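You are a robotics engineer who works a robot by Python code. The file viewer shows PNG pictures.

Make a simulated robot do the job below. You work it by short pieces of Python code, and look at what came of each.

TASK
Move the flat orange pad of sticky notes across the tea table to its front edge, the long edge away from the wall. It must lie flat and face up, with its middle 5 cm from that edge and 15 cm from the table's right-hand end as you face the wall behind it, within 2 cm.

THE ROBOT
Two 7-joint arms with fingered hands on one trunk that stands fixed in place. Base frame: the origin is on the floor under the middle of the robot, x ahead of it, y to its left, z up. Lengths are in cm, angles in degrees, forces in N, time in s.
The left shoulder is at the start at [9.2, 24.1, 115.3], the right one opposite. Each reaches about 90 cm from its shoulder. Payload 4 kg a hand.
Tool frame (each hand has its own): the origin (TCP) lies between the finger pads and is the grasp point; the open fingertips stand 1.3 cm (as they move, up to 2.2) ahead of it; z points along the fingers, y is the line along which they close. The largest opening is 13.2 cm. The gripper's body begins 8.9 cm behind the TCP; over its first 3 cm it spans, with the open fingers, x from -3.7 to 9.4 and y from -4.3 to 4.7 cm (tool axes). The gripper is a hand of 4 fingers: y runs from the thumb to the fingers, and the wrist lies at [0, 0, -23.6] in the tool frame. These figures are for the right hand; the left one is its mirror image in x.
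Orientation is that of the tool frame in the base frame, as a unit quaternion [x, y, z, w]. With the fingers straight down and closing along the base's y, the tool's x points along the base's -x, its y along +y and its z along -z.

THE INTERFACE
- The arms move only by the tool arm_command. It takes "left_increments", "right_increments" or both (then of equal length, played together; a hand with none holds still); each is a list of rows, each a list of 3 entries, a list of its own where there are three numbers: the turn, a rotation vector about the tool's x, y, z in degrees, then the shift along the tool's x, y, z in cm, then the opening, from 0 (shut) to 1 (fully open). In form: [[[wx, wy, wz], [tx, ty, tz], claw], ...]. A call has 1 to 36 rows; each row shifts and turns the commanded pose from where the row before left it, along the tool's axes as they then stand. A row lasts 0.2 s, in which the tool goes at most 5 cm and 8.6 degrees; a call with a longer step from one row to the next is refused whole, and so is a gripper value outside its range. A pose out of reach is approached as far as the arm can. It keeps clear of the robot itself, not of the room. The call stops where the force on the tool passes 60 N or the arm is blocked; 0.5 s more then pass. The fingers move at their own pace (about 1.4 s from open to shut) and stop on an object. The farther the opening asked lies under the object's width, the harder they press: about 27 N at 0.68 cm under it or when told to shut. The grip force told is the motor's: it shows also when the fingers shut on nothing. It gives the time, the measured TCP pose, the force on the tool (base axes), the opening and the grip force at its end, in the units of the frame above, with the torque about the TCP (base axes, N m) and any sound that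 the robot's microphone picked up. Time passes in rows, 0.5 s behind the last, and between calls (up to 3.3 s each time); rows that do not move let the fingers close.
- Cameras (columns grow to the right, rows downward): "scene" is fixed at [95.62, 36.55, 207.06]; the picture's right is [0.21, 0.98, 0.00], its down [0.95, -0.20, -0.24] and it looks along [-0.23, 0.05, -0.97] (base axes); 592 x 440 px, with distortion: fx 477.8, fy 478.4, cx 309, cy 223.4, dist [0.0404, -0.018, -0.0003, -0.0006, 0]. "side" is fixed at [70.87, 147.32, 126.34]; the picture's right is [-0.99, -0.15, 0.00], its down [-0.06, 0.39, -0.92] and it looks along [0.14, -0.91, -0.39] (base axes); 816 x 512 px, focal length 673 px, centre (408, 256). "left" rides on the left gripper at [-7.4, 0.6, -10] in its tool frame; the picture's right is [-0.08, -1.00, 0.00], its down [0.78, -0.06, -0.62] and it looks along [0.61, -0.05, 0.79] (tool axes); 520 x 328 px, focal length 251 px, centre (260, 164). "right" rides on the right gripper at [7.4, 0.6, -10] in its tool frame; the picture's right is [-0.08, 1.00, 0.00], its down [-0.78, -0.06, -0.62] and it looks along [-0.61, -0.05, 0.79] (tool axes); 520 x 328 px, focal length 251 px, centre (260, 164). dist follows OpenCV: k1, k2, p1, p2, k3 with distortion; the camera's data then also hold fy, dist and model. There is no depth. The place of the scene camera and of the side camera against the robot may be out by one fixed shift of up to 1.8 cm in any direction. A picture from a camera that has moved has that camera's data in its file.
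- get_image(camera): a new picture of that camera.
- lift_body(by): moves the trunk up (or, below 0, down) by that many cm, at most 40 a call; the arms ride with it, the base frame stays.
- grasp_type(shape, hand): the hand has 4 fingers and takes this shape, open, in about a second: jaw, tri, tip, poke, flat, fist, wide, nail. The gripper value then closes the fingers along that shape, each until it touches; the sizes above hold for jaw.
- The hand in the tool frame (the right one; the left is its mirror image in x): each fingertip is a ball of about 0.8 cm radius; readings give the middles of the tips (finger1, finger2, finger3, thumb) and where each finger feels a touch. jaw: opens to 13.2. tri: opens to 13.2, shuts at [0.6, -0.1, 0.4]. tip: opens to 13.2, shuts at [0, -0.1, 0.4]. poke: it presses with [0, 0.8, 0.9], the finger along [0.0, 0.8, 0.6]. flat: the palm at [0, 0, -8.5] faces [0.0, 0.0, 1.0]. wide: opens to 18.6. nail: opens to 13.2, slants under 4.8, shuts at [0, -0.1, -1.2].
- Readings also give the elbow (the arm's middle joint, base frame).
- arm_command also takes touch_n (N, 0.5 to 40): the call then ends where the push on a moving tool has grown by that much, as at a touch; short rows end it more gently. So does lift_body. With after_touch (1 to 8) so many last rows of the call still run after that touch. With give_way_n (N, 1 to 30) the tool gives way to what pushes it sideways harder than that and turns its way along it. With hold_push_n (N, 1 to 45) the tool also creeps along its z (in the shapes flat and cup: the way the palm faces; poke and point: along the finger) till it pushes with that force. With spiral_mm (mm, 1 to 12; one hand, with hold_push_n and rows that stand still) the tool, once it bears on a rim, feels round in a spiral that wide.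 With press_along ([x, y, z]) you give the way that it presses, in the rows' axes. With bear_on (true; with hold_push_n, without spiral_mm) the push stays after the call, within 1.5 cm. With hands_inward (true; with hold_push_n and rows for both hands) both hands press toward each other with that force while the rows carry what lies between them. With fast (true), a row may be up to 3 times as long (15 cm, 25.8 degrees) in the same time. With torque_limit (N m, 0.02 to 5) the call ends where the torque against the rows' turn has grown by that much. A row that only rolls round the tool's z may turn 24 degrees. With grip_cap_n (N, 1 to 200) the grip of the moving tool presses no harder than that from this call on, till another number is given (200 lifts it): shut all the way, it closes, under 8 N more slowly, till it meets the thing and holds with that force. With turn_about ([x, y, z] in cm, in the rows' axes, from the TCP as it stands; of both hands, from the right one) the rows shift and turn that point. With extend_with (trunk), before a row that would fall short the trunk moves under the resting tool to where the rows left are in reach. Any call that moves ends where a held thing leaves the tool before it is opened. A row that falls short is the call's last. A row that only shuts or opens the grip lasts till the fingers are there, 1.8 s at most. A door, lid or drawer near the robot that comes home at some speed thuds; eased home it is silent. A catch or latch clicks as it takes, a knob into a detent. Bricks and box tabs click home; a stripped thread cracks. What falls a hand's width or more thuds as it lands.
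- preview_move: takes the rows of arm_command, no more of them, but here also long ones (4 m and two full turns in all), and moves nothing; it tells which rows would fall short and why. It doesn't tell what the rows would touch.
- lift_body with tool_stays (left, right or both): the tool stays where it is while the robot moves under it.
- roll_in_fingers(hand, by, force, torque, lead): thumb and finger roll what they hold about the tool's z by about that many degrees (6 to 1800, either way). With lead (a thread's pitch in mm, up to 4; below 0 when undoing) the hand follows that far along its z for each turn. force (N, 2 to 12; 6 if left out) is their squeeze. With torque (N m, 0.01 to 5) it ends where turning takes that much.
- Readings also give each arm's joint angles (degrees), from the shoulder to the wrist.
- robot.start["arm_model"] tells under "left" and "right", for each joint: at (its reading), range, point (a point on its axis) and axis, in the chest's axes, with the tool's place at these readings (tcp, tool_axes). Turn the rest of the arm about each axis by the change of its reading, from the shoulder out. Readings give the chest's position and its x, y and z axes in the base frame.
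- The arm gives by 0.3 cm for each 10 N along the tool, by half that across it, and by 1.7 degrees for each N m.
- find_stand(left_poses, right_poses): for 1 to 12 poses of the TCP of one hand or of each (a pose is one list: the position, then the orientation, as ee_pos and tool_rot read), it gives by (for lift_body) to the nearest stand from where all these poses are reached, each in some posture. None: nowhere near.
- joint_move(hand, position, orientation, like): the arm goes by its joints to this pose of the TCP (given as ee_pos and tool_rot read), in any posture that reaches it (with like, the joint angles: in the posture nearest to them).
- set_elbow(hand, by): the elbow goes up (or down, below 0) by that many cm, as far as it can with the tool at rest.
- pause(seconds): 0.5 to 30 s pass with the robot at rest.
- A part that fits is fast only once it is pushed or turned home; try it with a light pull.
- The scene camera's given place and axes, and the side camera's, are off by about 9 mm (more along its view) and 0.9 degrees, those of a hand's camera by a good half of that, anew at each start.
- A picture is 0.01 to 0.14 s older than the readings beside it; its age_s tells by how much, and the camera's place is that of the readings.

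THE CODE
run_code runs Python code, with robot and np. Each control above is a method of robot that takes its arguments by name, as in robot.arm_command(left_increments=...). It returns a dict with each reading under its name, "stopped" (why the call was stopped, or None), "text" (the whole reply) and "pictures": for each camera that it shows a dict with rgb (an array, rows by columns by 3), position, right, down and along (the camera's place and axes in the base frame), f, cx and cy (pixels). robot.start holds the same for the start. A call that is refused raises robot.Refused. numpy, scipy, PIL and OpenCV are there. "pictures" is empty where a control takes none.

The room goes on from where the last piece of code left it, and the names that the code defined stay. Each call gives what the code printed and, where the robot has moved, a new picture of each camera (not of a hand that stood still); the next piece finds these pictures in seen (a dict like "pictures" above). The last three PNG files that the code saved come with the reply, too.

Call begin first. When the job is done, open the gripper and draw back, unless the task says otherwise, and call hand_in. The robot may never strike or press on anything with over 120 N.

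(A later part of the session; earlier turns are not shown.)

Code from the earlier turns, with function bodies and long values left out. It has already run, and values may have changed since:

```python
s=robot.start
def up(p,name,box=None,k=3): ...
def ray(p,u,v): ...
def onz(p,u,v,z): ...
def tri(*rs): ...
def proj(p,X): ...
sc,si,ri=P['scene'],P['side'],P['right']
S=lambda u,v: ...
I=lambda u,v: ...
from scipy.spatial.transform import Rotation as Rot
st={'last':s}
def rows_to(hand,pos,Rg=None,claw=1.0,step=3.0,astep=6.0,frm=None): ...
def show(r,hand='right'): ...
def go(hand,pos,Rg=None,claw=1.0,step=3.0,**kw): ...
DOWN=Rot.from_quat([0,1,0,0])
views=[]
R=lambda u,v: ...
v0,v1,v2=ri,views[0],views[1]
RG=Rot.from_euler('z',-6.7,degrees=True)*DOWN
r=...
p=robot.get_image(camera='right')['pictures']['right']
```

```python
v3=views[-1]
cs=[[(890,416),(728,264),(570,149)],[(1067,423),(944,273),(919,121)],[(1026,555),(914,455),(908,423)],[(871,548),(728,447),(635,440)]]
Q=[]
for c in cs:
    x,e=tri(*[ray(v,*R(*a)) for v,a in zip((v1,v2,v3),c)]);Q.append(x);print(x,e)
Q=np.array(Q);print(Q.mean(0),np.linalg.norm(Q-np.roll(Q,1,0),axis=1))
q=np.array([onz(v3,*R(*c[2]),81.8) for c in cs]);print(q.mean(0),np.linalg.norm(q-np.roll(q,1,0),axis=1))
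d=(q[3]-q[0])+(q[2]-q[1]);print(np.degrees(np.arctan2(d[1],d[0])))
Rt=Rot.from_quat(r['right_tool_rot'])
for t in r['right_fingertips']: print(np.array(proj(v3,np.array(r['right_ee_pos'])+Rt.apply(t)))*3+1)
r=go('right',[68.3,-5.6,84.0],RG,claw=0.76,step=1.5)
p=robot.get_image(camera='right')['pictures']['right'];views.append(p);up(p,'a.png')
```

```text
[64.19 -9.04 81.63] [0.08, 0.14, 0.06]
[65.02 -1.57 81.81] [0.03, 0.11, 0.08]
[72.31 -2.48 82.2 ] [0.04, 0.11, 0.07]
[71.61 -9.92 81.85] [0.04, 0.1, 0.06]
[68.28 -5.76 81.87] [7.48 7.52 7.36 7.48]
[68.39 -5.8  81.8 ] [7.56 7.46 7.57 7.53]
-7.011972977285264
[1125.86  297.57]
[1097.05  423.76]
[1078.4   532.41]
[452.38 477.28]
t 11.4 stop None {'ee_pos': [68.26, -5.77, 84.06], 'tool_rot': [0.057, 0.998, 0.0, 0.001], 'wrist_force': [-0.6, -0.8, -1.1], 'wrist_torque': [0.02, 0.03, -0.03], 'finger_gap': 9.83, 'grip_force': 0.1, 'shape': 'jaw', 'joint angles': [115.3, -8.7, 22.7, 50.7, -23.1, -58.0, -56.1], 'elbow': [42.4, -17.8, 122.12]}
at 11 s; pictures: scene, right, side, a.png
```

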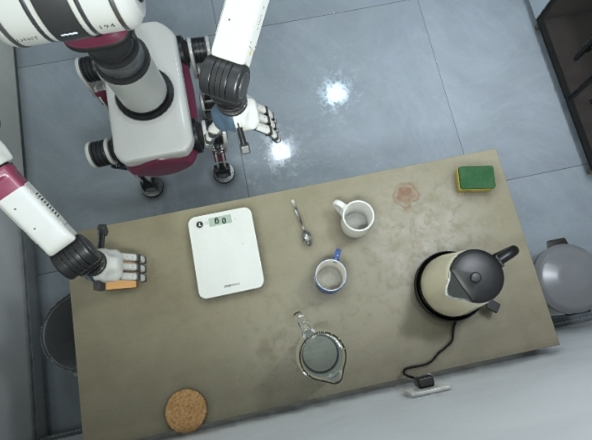

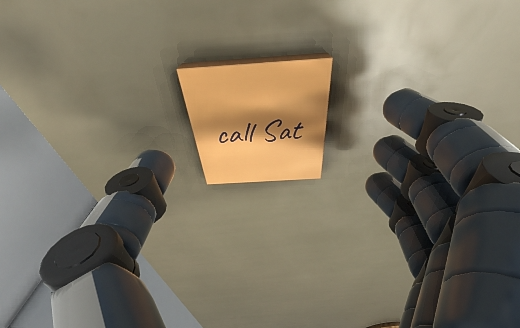

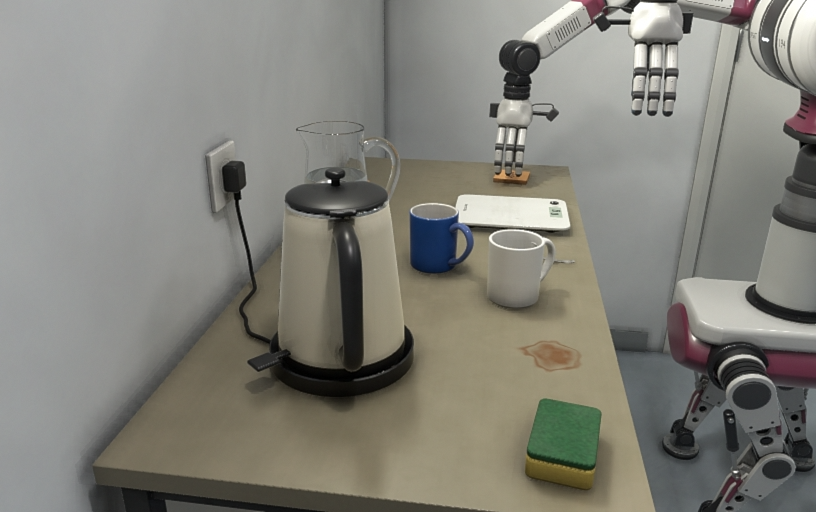

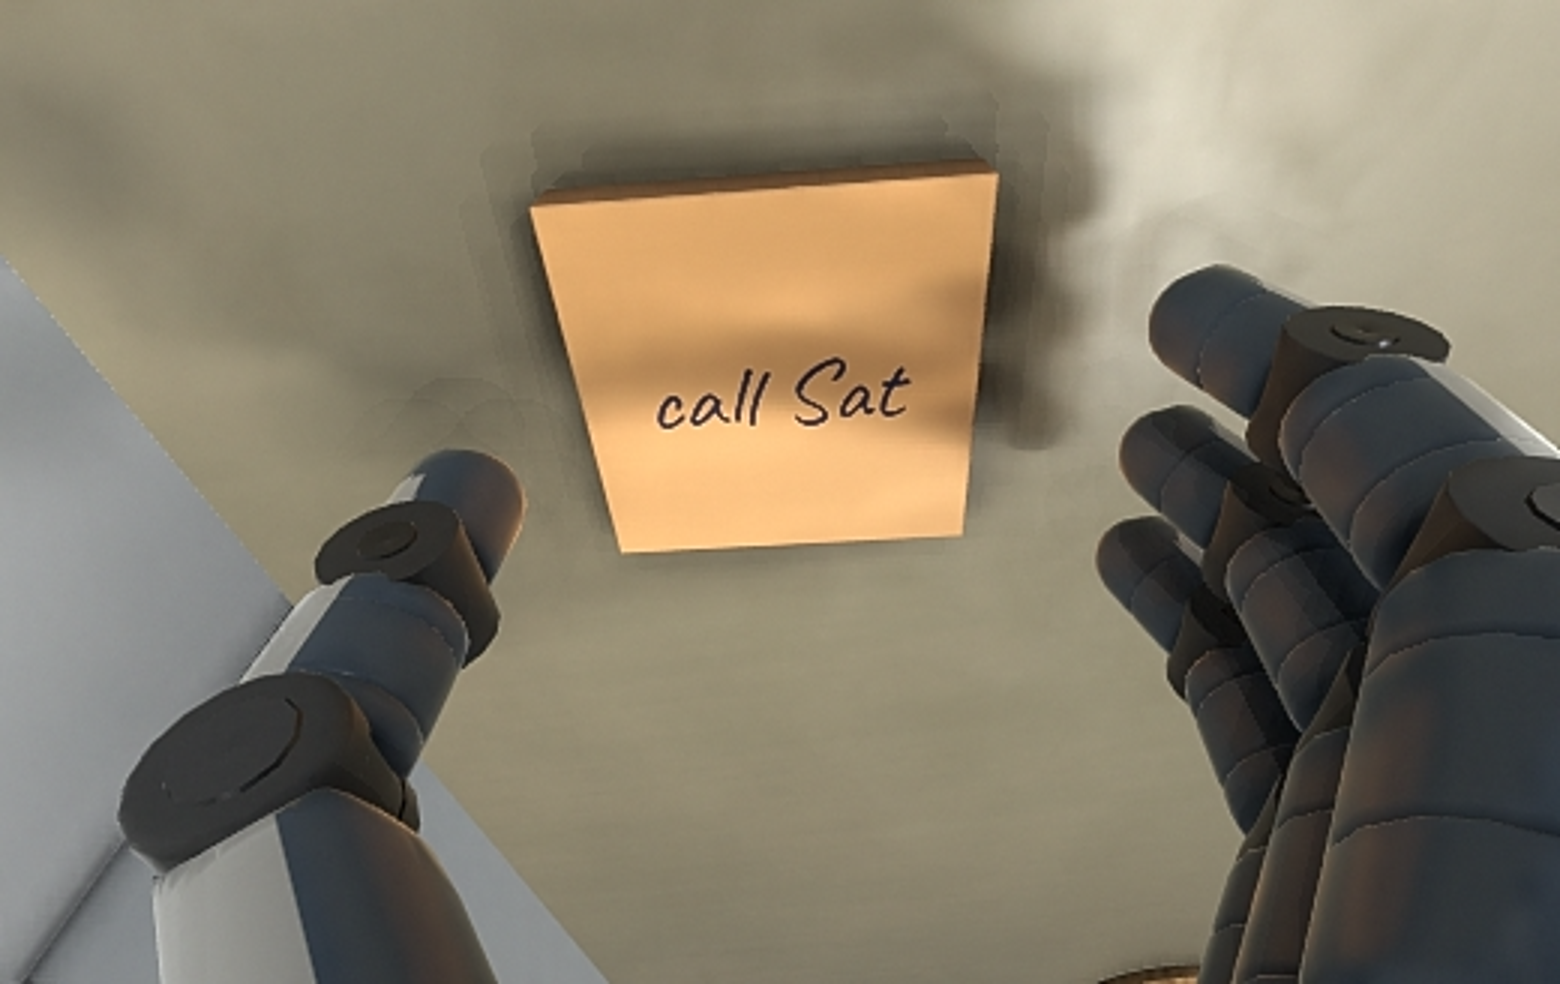

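```python
r=go('right',[68.2,-6.15,83.6],RG,claw=0.76,step=1.5)
r=robot.arm_command(right_increments=[[[0,0,0],[0,0,0.15],0.76]]*20,touch_n=2.5);show(r);print(r['text'])
p=robot.get_image(camera='right')['pictures']['right'];views.append(p);up(p,'a.png')
up(robot.get_image(camera='side')['pictures']['side'],'b.png',(460,130,580,210),10)
```

```text
t 12.1 stop None {'ee_pos': [68.21, -6.1, 83.63], 'tool_rot': [0.06, 0.998, 0.0, 0.0], 'wrist_force': [0.7, -0.9, -0.5], 'wrist_torque': [0.01, -0.03, 0.01], 'finger_gap': 9.83, 'grip_force': 0.1, 'shape': 'jaw', 'joint angles': [115.0, -8.3, 22.5, 50.9, -23.1, -57.8, -56.2], 'elbow': [42.59, -18.12, 121.67]}
t 16.1 stop stopped in row 18 (right hand): the force on the tool changed by as much as was asked; the commanded pose now lies on the row's line, as far along as the tool got {'ee_pos': [68.25, -6.13, 81.33], 'tool_rot': [0.059, 0.998, 0.0, 0.0], 'wrist_force': [-0.1, 0.4, 0.4], 'wrist_torque': [-0.03, -0.03, 0.01], 'finger_gap': 9.83, 'grip_force': 0.2, 'shape': 'jaw', 'joint angles': [112.0, -8.7, 21.9, 48.7, -23.4, -56.9, -56.5], 'elbow': [42.57, -17.97, 120.18]}
time: 16.1
left_ee_pos: [47.85, 32.08, 105.98]
left_tool_rot: [0.0, 1.0, 0.0, -0.001]
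left_wrist_force: [0.5, 1.2, -0.4]
left_wrist_torque: [0.02, 0.0, -0.01]
left_finger_gap: 13.19
left_grip_force: 0.1
left_shape: jaw
left_fingertips: [[-2.32, 7.38, 0.5], [-0.04, 7.35, 0.51], [2.36, 7.49, 0.52], [0.03, -7.6, 0.38]]
left_joint angles: [169.5, 41.1, 20.0, 112.0, -48.5, -68.5, 121.4]
left_elbow: [20.85, 46.04, 139.41]
right_ee_pos: [68.25, -6.13, 81.33]
right_tool_rot: [0.059, 0.998, 0.0, 0.0]
right_wrist_force: [-0.1, 0.4, 0.4]
right_wrist_torque: [-0.03, -0.03, 0.01]
right_finger_gap: 9.83
right_grip_force: 0.2
right_shape: jaw
right_fingertips: [[2.31, 5.71, 0.52], [-0.03, 5.78, 0.56], [-2.26, 5.86, 0.46], [0.0, -5.89, 0.4]]
right_joint angles: [112.0, -8.7, 21.9, 48.7, -23.4, -56.9, -56.5]
right_elbow: [42.57, -17.97, 120.18]
right joints allow a turn about the tool's z of: [90.0, -120.0]
trunk travel left (down, up): [-16.8, 18.3]
chest position: [7.36, -0.02, 115.75]
chest axes: [[0.9867, 0.0, -0.1625], [0.0, 1.0, 0.0], [0.1625, 0.0, 0.9867]]
stopped in row 18 (right hand): the force on the tool changed by as much as was asked; the commanded pose now lies on the row's line, as far along as the tool got
at 16 s; pictures: scene, right, side, a.png, b.png
```

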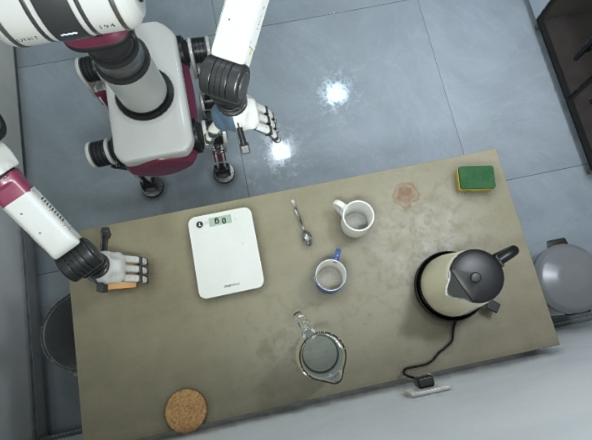

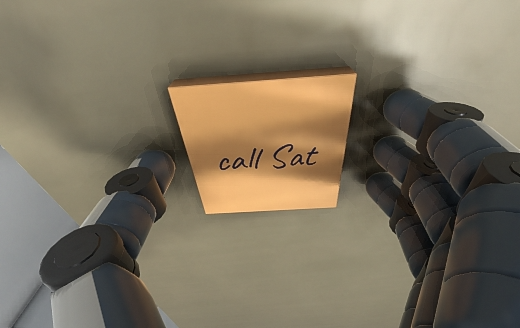

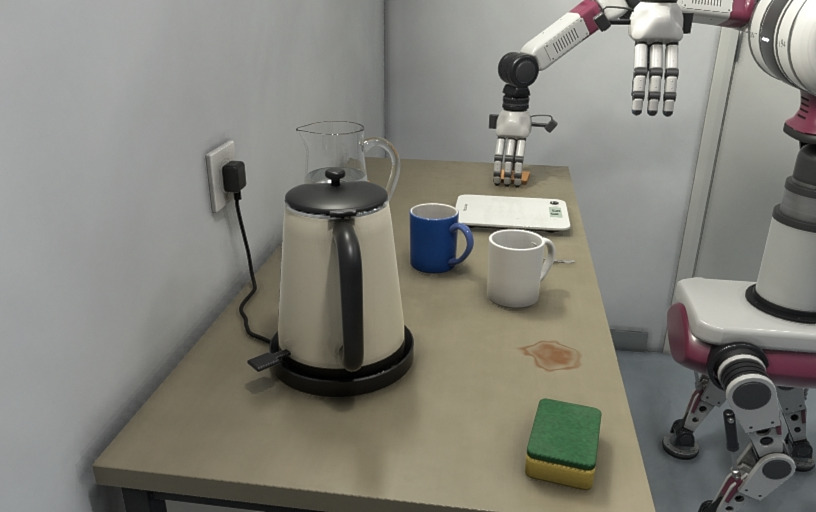

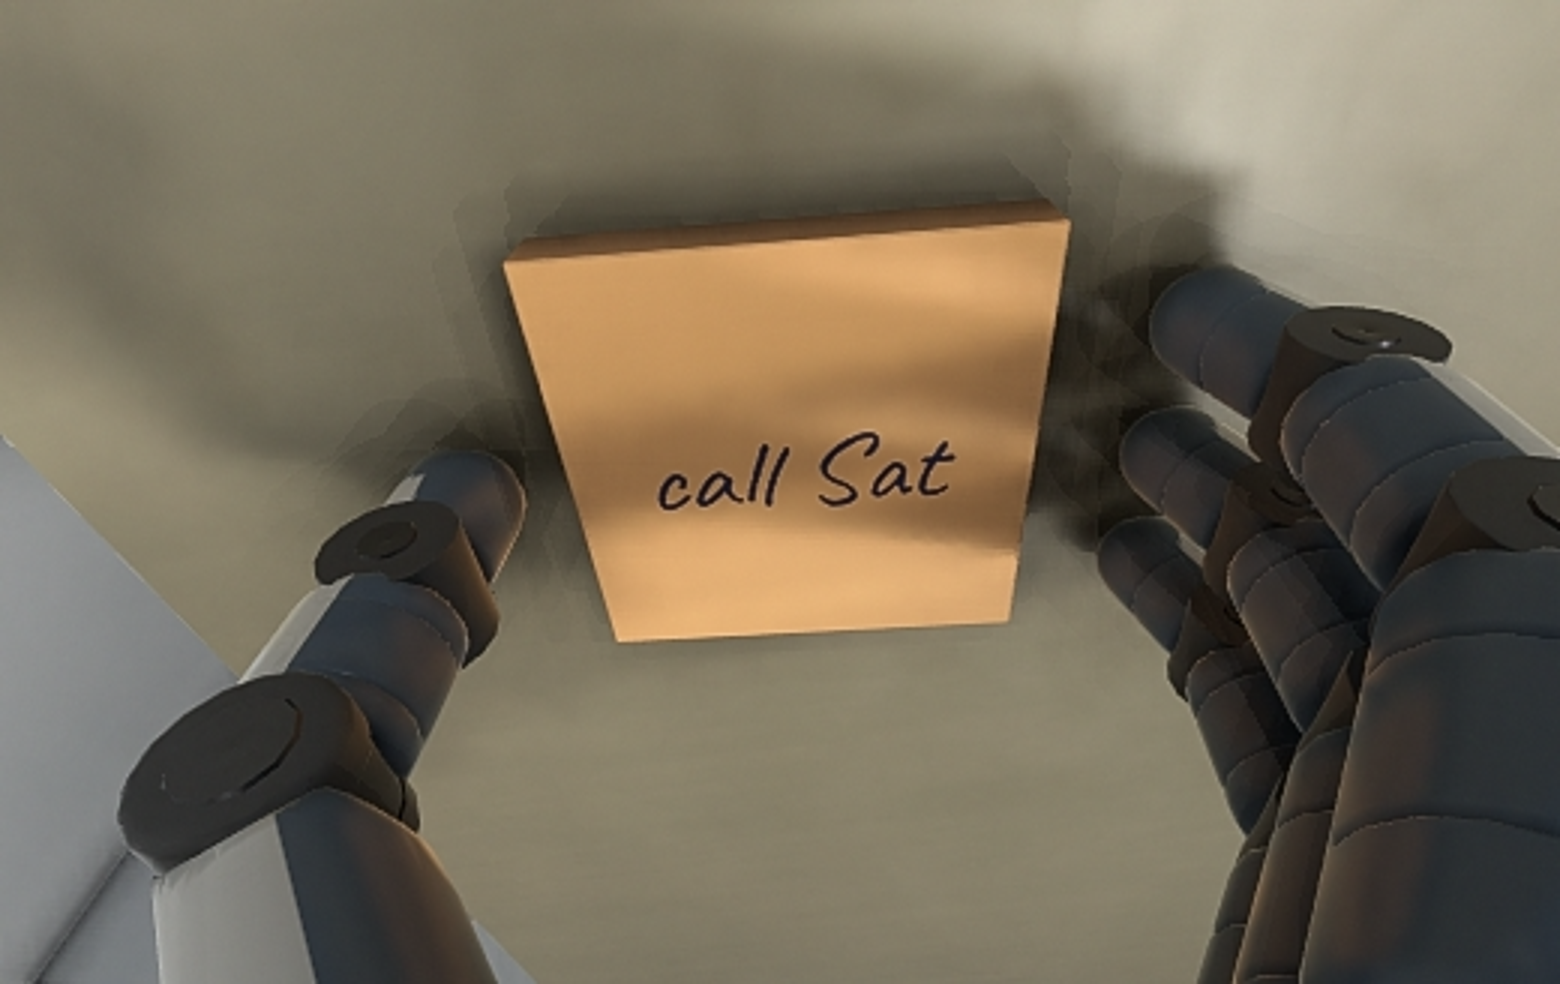

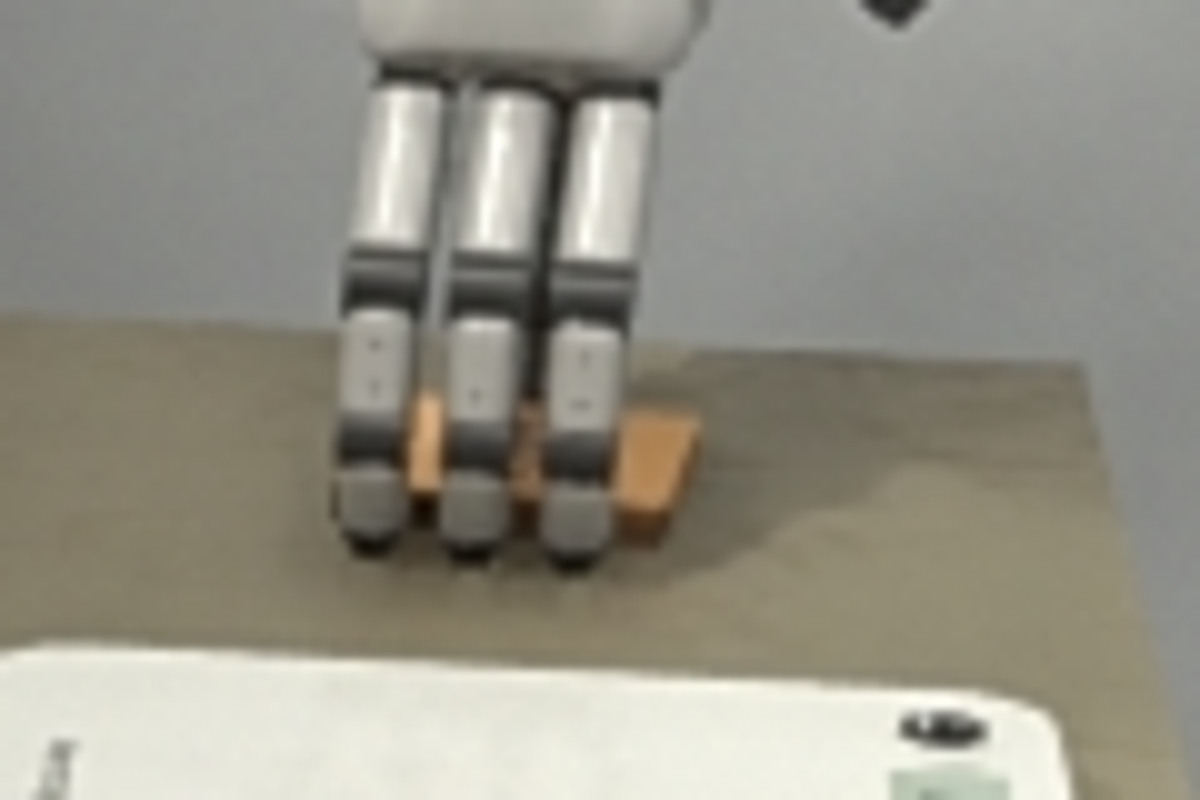

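```python
r=robot.arm_command(right_increments=[[[0,0,0],[0.25,-0.2,-0.03],0.76],[[0,0,0],[0,0,0],0.68],[[0,0,0],[0,0,0],0.62],[[0,0,0],[0,0,0],0.45],[[0,0,0],[0,0,0],0.45],[[0,0,0],[0,0,0],0.45],[[0,0,0],[0,0,0],0.45]],grip_cap_n=6);show(r);print(r['right_fingertips'])
print([l for l in r['text'].split('\n') if 'touch' in l or 'sound' in l])
p=robot.get_image(camera='right')['pictures']['right'];views.append(p);up(p,'a.png')
up(robot.get_image(camera='side')['pictures']['side'],'b.png',(460,130,580,210),10)
```

```text
t 18.1 stop None {'ee_pos': [68.04, -6.27, 81.41], 'tool_rot': [0.058, 0.998, 0.002, 0.0], 'wrist_force': [-0.4, 0.6, 2.5], 'mean force': [0.07, 0.2, 2.04], 'wrist_torque': [0.06, -0.01, 0.01], 'finger_gap': 8.17, 'grip_force': 6.2, 'shape': 'jaw', 'touch': [[2.16, 5.11, 1.5], [-0.15, 5.13, 1.52], [-2.44, 5.09, 1.45], [-0.11, -4.68, 1.17]], 'joint angles': [112.8, -8.4, 21.9, 50.6, -23.4, -55.9, -56.2], 'elbow': [42.92, -18.15, 120.46]}
[[2.28, 4.88, 0.64], [0.03, 4.92, 0.57], [-2.27, 4.76, 0.53], [-0.06, -4.54, 0.4]]
['right_touch: [[2.16, 5.11, 1.5], [-0.15, 5.13, 1.52], [-2.44, 5.09, 1.45], [-0.11, -4.68, 1.17]]']
at 18 s; pictures: scene, right, side, a.png, b.png
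```

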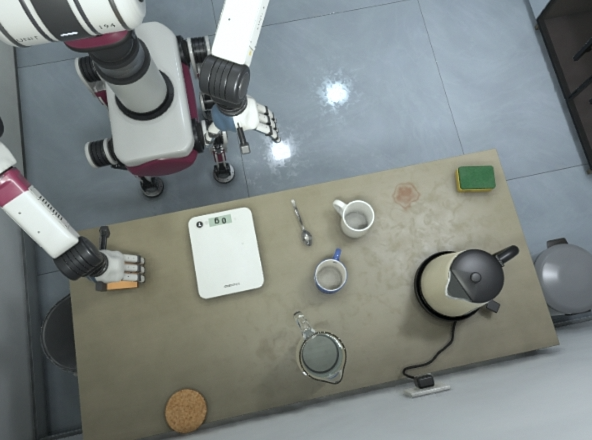

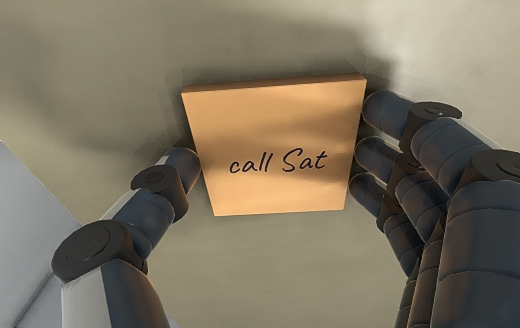

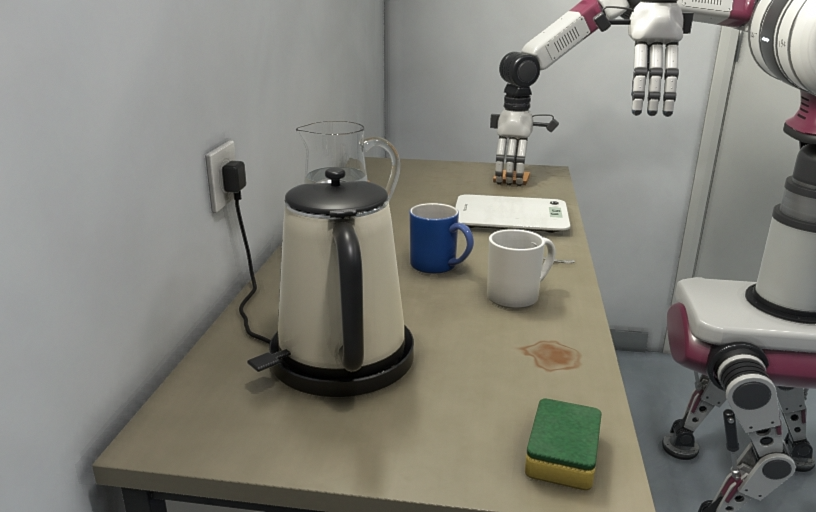

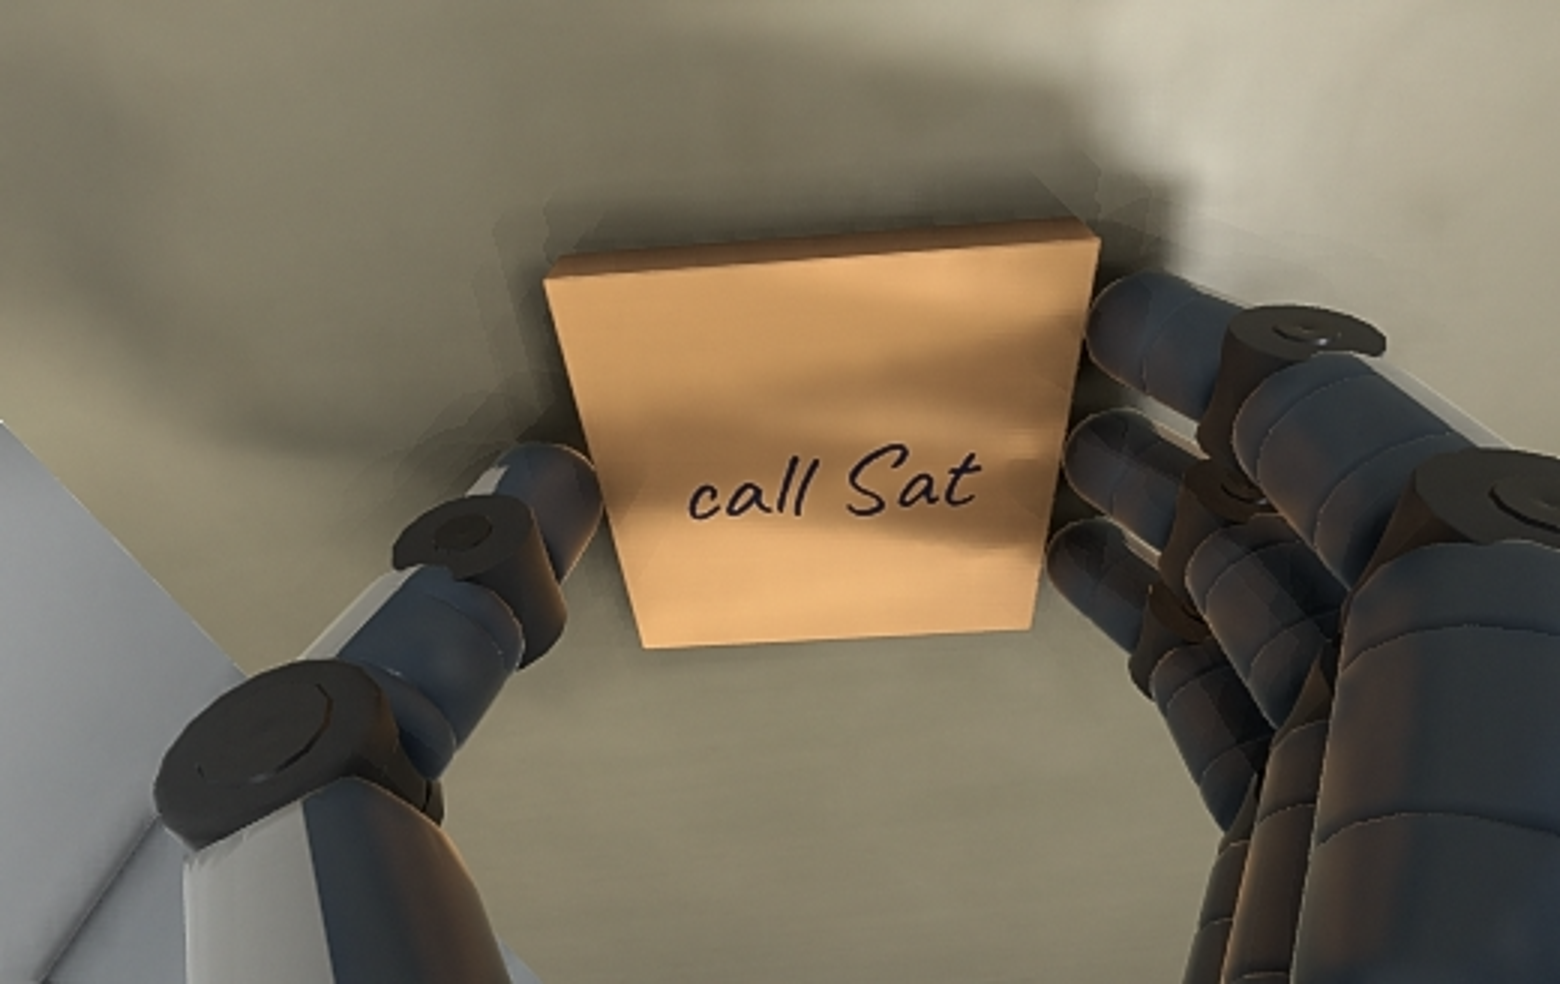

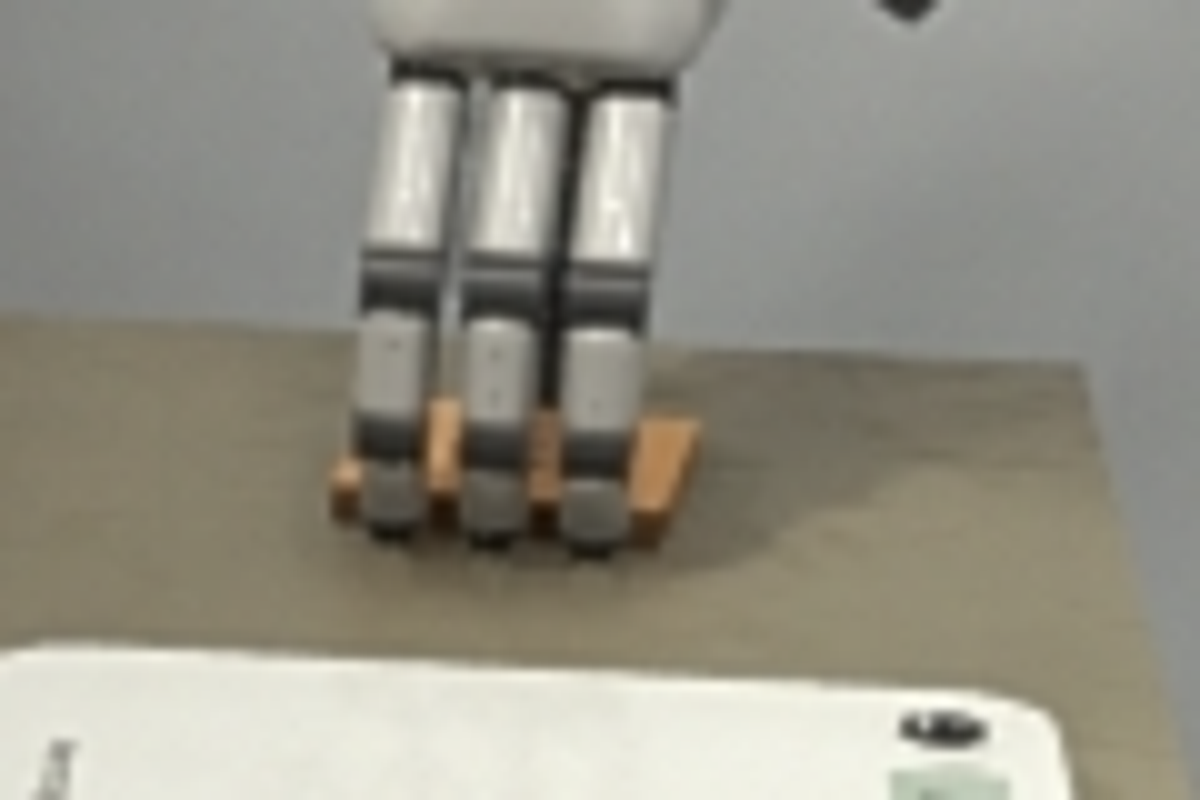

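```python
r=robot.arm_command(right_increments=[[[0,0,0],[0,0,-0.2],0.45]]*4+[[[0,0,0],[0,0,0],0.45]]*2);show(r);print(r['right_fingertips'])
p=robot.get_image(camera='right')['pictures']['right'];views.append(p);up(p,'a.png')
up(robot.get_image(camera='side')['pictures']['side'],'b.png',(460,130,580,210),10)
```

```text
t 19.4 stop None {'ee_pos': [68.03, -6.39, 82.22], 'tool_rot': [0.059, 0.998, -0.002, -0.001], 'wrist_force': [-1.0, 0.1, -0.2], 'mean force': [-0.03, -0.62, -0.48], 'wrist_torque': [0.0, -0.01, 0.0], 'finger_gap': 7.29, 'grip_force': 5.8, 'shape': 'jaw', 'touch': [[2.31, 3.9, 0.45], [0.0, 3.92, 0.52], [-2.26, 3.95, 0.47], [-0.01, -3.75, 0.35]], 'joint angles': [113.7, -8.2, 22.0, 51.2, -23.3, -56.3, -56.2], 'elbow': [42.61, -18.1, 121.1]}
[[2.3, 4.6, 0.48], [-0.05, 4.56, 0.51], [-2.32, 4.59, 0.52], [0.01, -4.41, 0.36]]
at 19 s; pictures: scene, right, side, a.png, b.png
```

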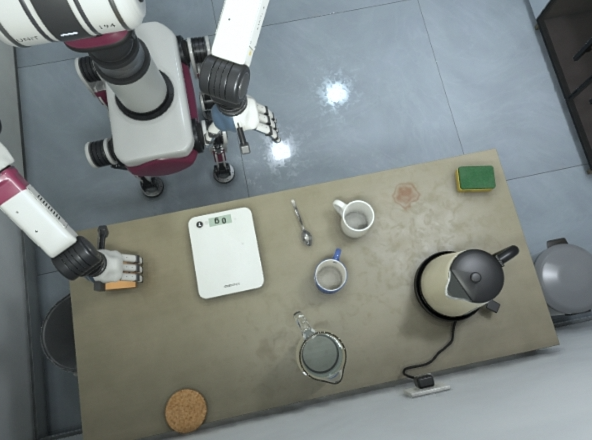

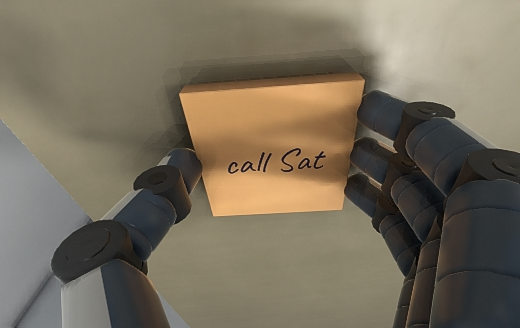

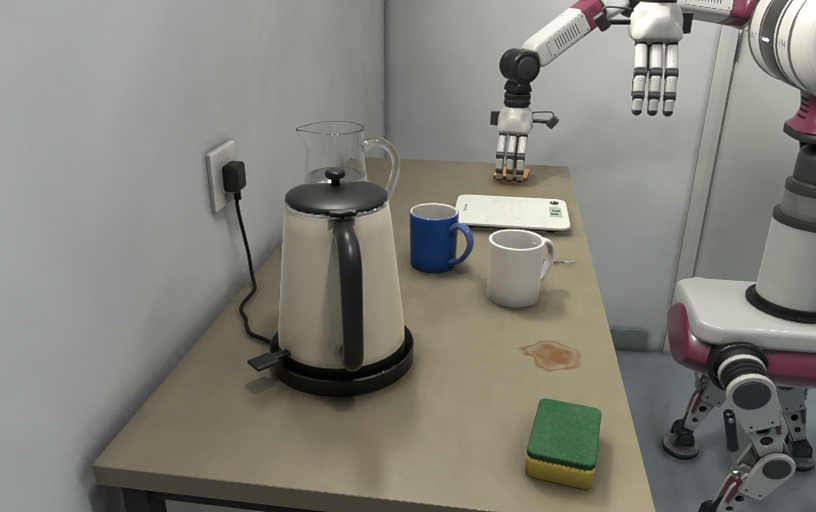

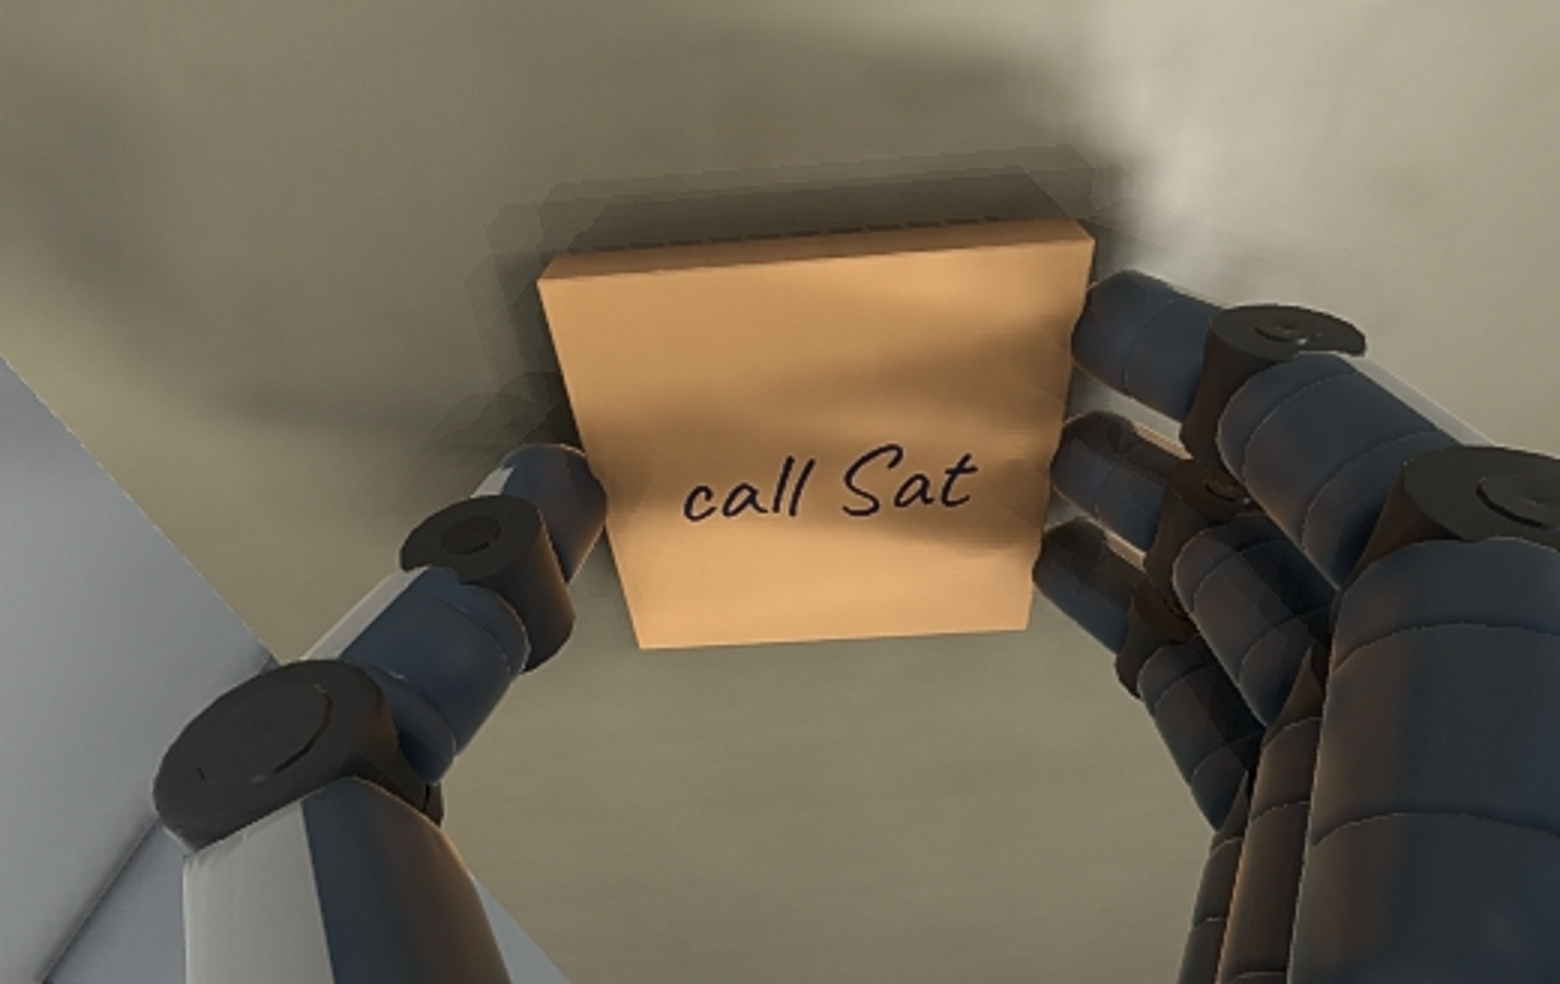

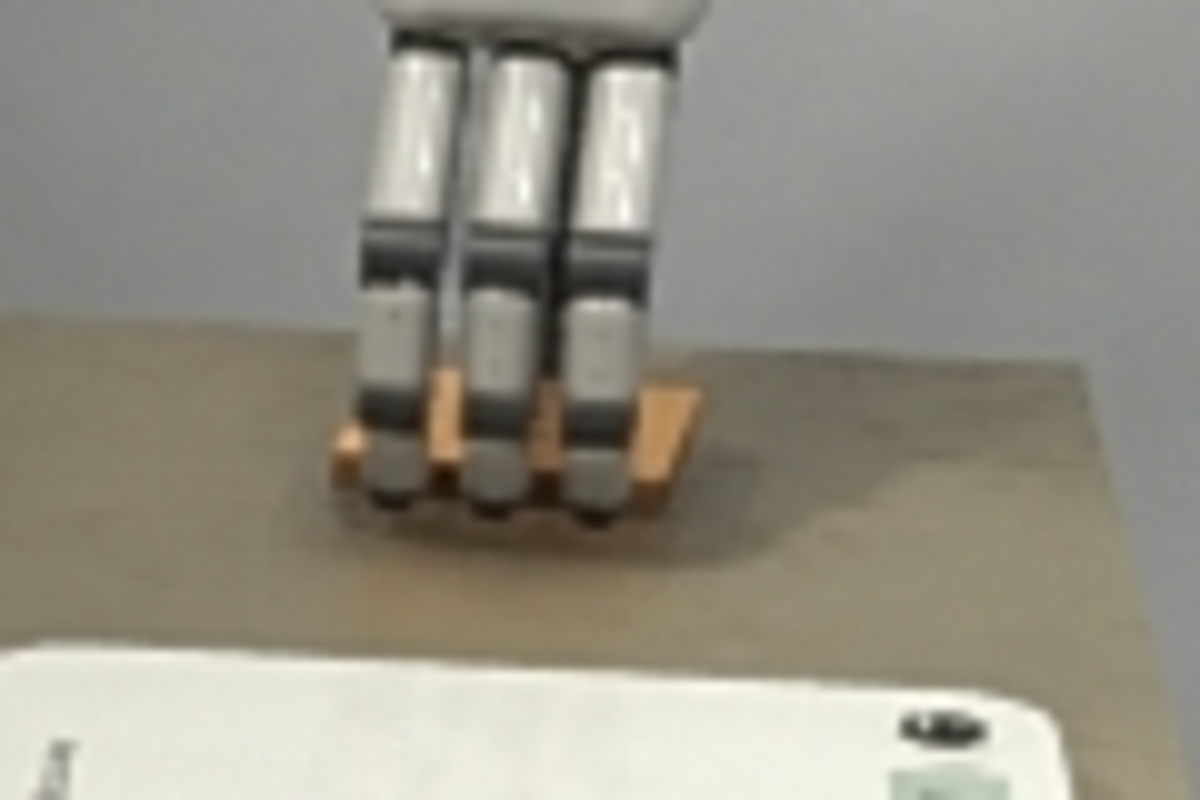

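```python
r=go('right',[59.15,-4.95,82.3],DOWN,claw=0.45,step=0.6)
p=robot.get_image(camera='right')['pictures']['right'];views.append(p);up(p,'a.png')
up(robot.get_image(camera='side')['pictures']['side'],'b.png',(480,130,600,210),10)
```

```text
t 22.9 stop None {'ee_pos': [59.05, -4.91, 82.34], 'tool_rot': [0.0, 1.0, 0.003, -0.001], 'wrist_force': [-0.3, -0.3, -1.2], 'wrist_torque': [-0.03, 0.03, 0.01], 'finger_gap': 7.29, 'grip_force': 5.6, 'shape': 'jaw', 'touch': [[2.27, 3.79, 0.54], [-0.03, 3.88, 0.39], [-2.29, 3.92, 0.45], [-0.02, -3.75, 0.36]], 'joint angles': [126.5, -8.3, 22.8, 80.6, -25.2, -40.3, -52.3], 'elbow': [40.58, -18.27, 128.34]}
at 23 s; pictures: scene, right, side, a.png, b.png
```

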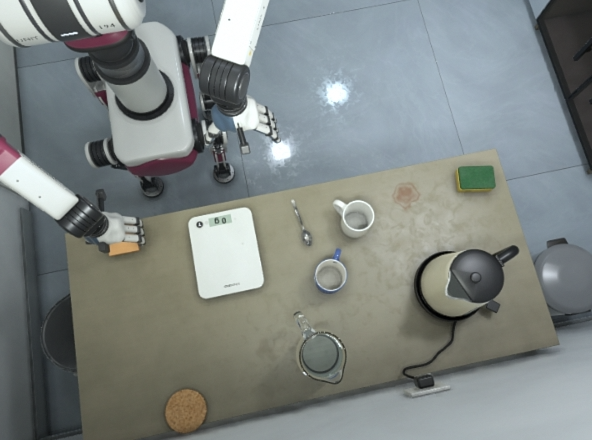

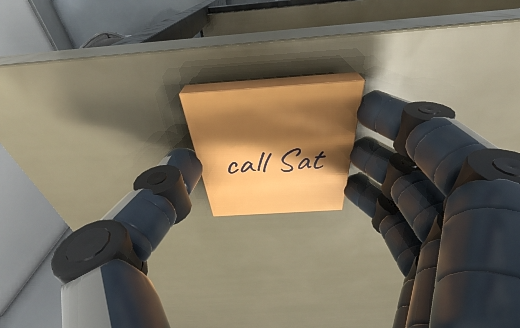

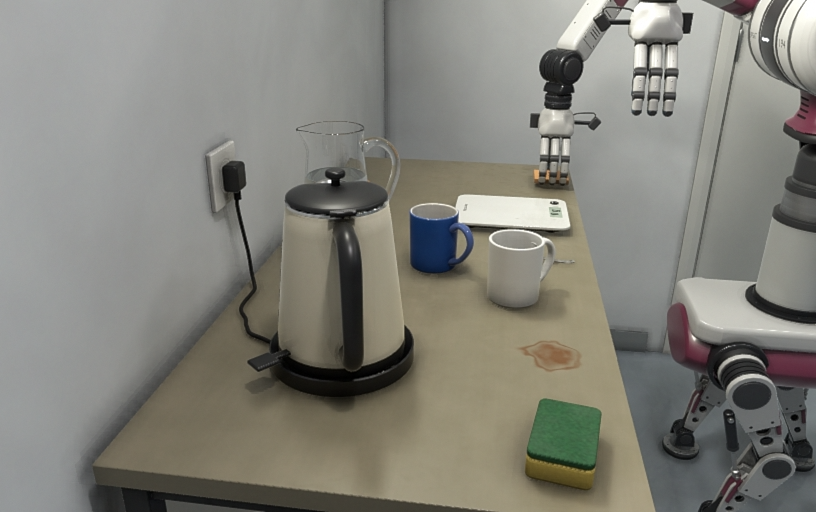

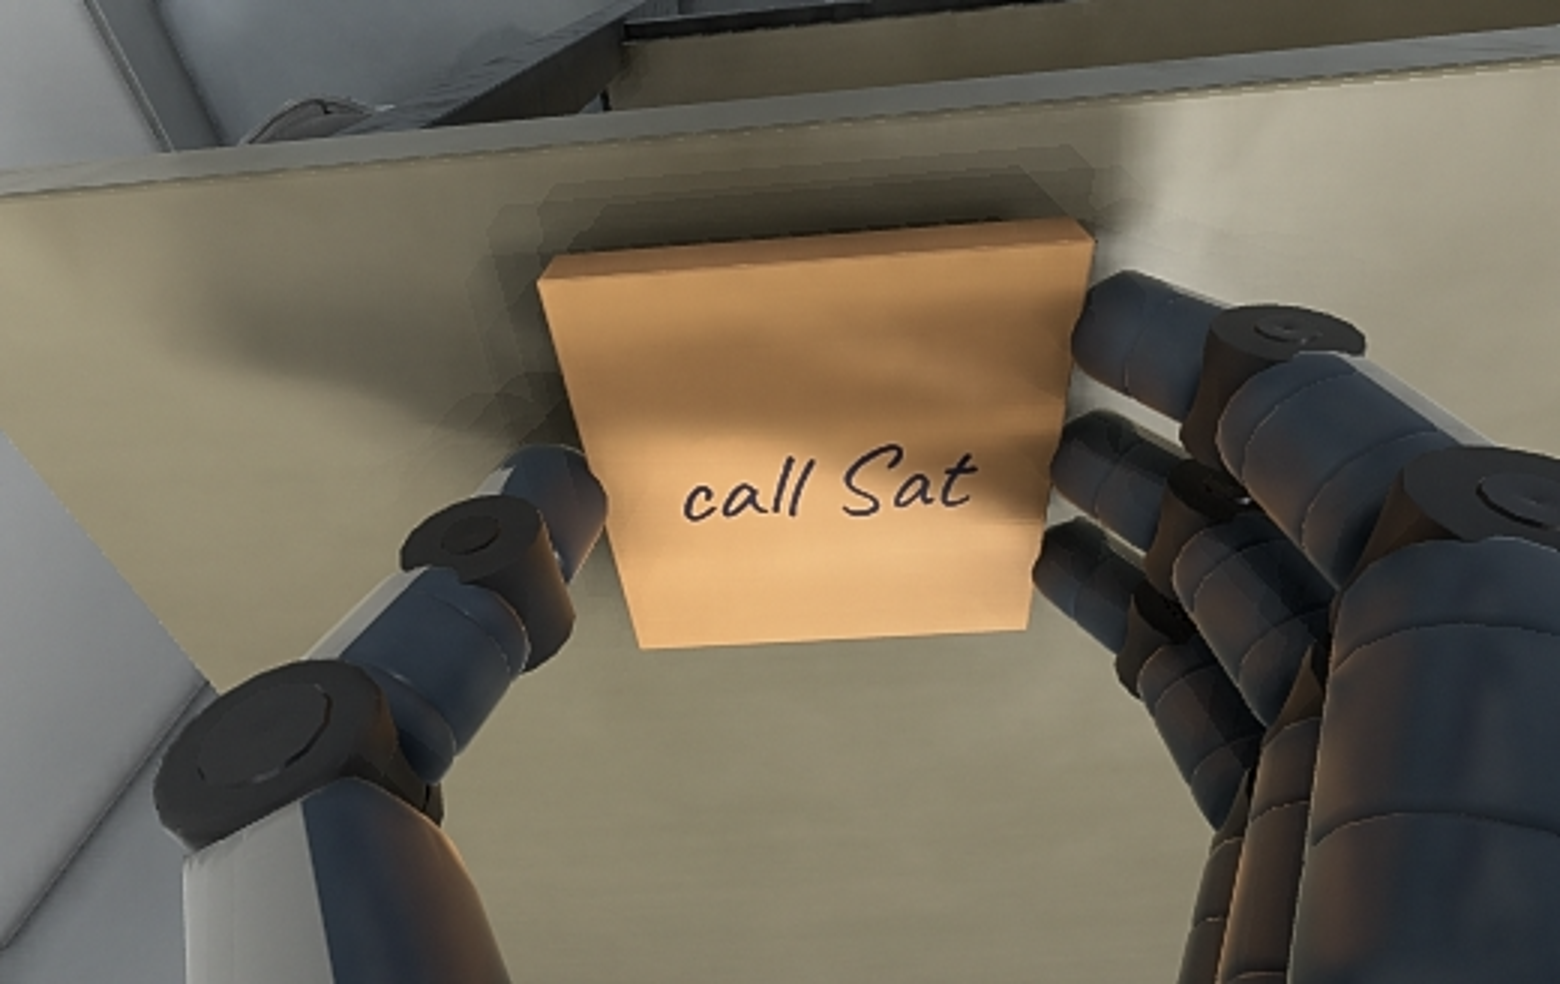

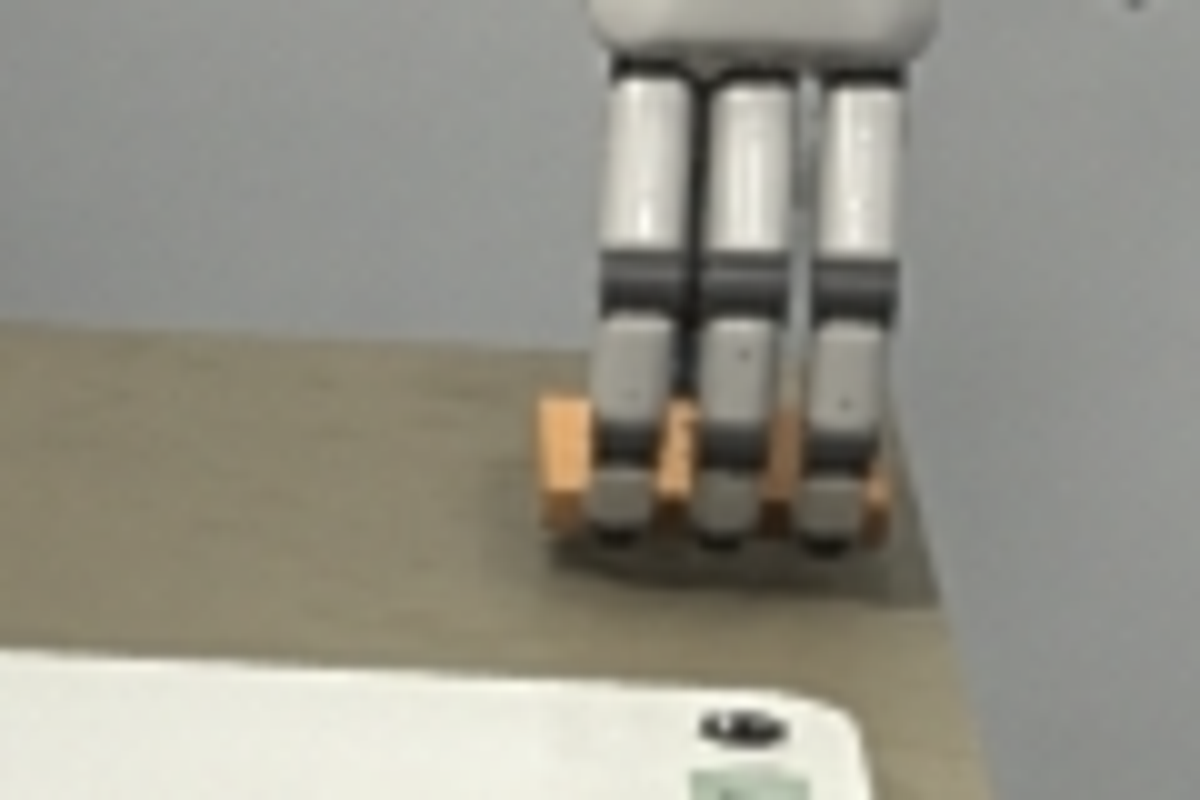

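```python
v=views[-1]
for zt in (80.5,80.8):
    q=np.array([onz(v,*R(*a),zt+1.9) for a in [(538,282),(1095,240),(1027,629),(640,648)]]);print(q.mean(0),np.linalg.norm(q-np.roll(q,1,0),axis=1))
    print(' front',[onz(v,*R(*a),zt) for a in [(0,197),(780,128),(1559,58)]],' end',[onz(v,*R(*a),zt) for a in [(0,432),(212,688)]])
```

```text
[59.28 -4.2  82.4 ] [7.6  7.54 7.67 7.64]
 front [array([ 54.23, -16.41,  80.5 ]), array([54.18, -4.53, 80.5 ]), array([54.12,  6.3 , 80.5 ])]  end [array([ 58.25, -19.41,  80.5 ]), array([ 65.83, -19.55,  80.5 ])]
[59.05 -4.21 82.7 ] [7.37 7.31 7.44 7.41]
 front [array([ 54.16, -16.11,  80.8 ]), array([54.11, -4.53, 80.8 ]), array([54.05,  6.03, 80.8 ])]  end [array([ 58.08, -19.03,  80.8 ]), array([ 65.47, -19.16,  80.8 ])]
at 23 s; pictures: none, as the robot has not moved
```

```python
r=robot.arm_command(right_increments=[[[0,0,0],[0,0,0.1],0.45]]*10,touch_n=2.5);show(r)
if r['right_ee_pos'][2]<81.55:
    r=robot.arm_command(right_increments=[[[0,0,0],[0,0,0],0.6],[[0,0,0],[0,0,-0.05],0.66],[[0,0,0],[0,0,-0.05],0.76],[[0,0,0],[0,0,0],0.76],[[0,0,0],[0,0,0],0.76]]);show(r)
p=robot.get_image(camera='right')['pictures']['right'];views.append(p);up(p,'a.png')
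```

```text
t 25.5 stop stopped in row 10 (right hand): the force on the tool changed by as much as was asked; the commanded pose now lies on the row's line, as far along as the tool got {'ee_pos': [59.11, -4.89, 81.45], 'tool_rot': [0.0, 1.0, 0.003, 0.001], 'wrist_force': [-0.8, -0.3, 1.0], 'wrist_torque': [-0.01, 0.04, 0.02], 'finger_gap': 7.34, 'grip_force': 6.1, 'shape': 'jaw', 'touch': [[2.38, 4.14, 0.81], [-0.01, 3.83, 0.62], [-2.35, 3.95, 0.52], [0.04, -3.67, 0.47]], 'joint angles': [125.5, -8.8, 22.2, 80.1, -25.5, -39.3, -52.0], 'elbow': [40.81, -17.64, 127.63]}
t 27.6 stop None {'ee_pos': [59.24, -4.84, 81.45], 'tool_rot': [0.0, 1.0, 0.003, 0.001], 'wrist_force': [-0.4, -0.3, -0.2], 'mean force': [-0.05, -0.03, -0.05], 'wrist_torque': [0.0, 0.02, 0.0], 'finger_gap': 9.98, 'grip_force': 0.0, 'shape': 'jaw', 'joint angles': [125.7, -8.7, 22.2, 80.4, -25.5, -39.3, -52.0], 'elbow': [40.42, -17.66, 127.81]}
at 28 s; pictures: scene, right, side, a.png
```

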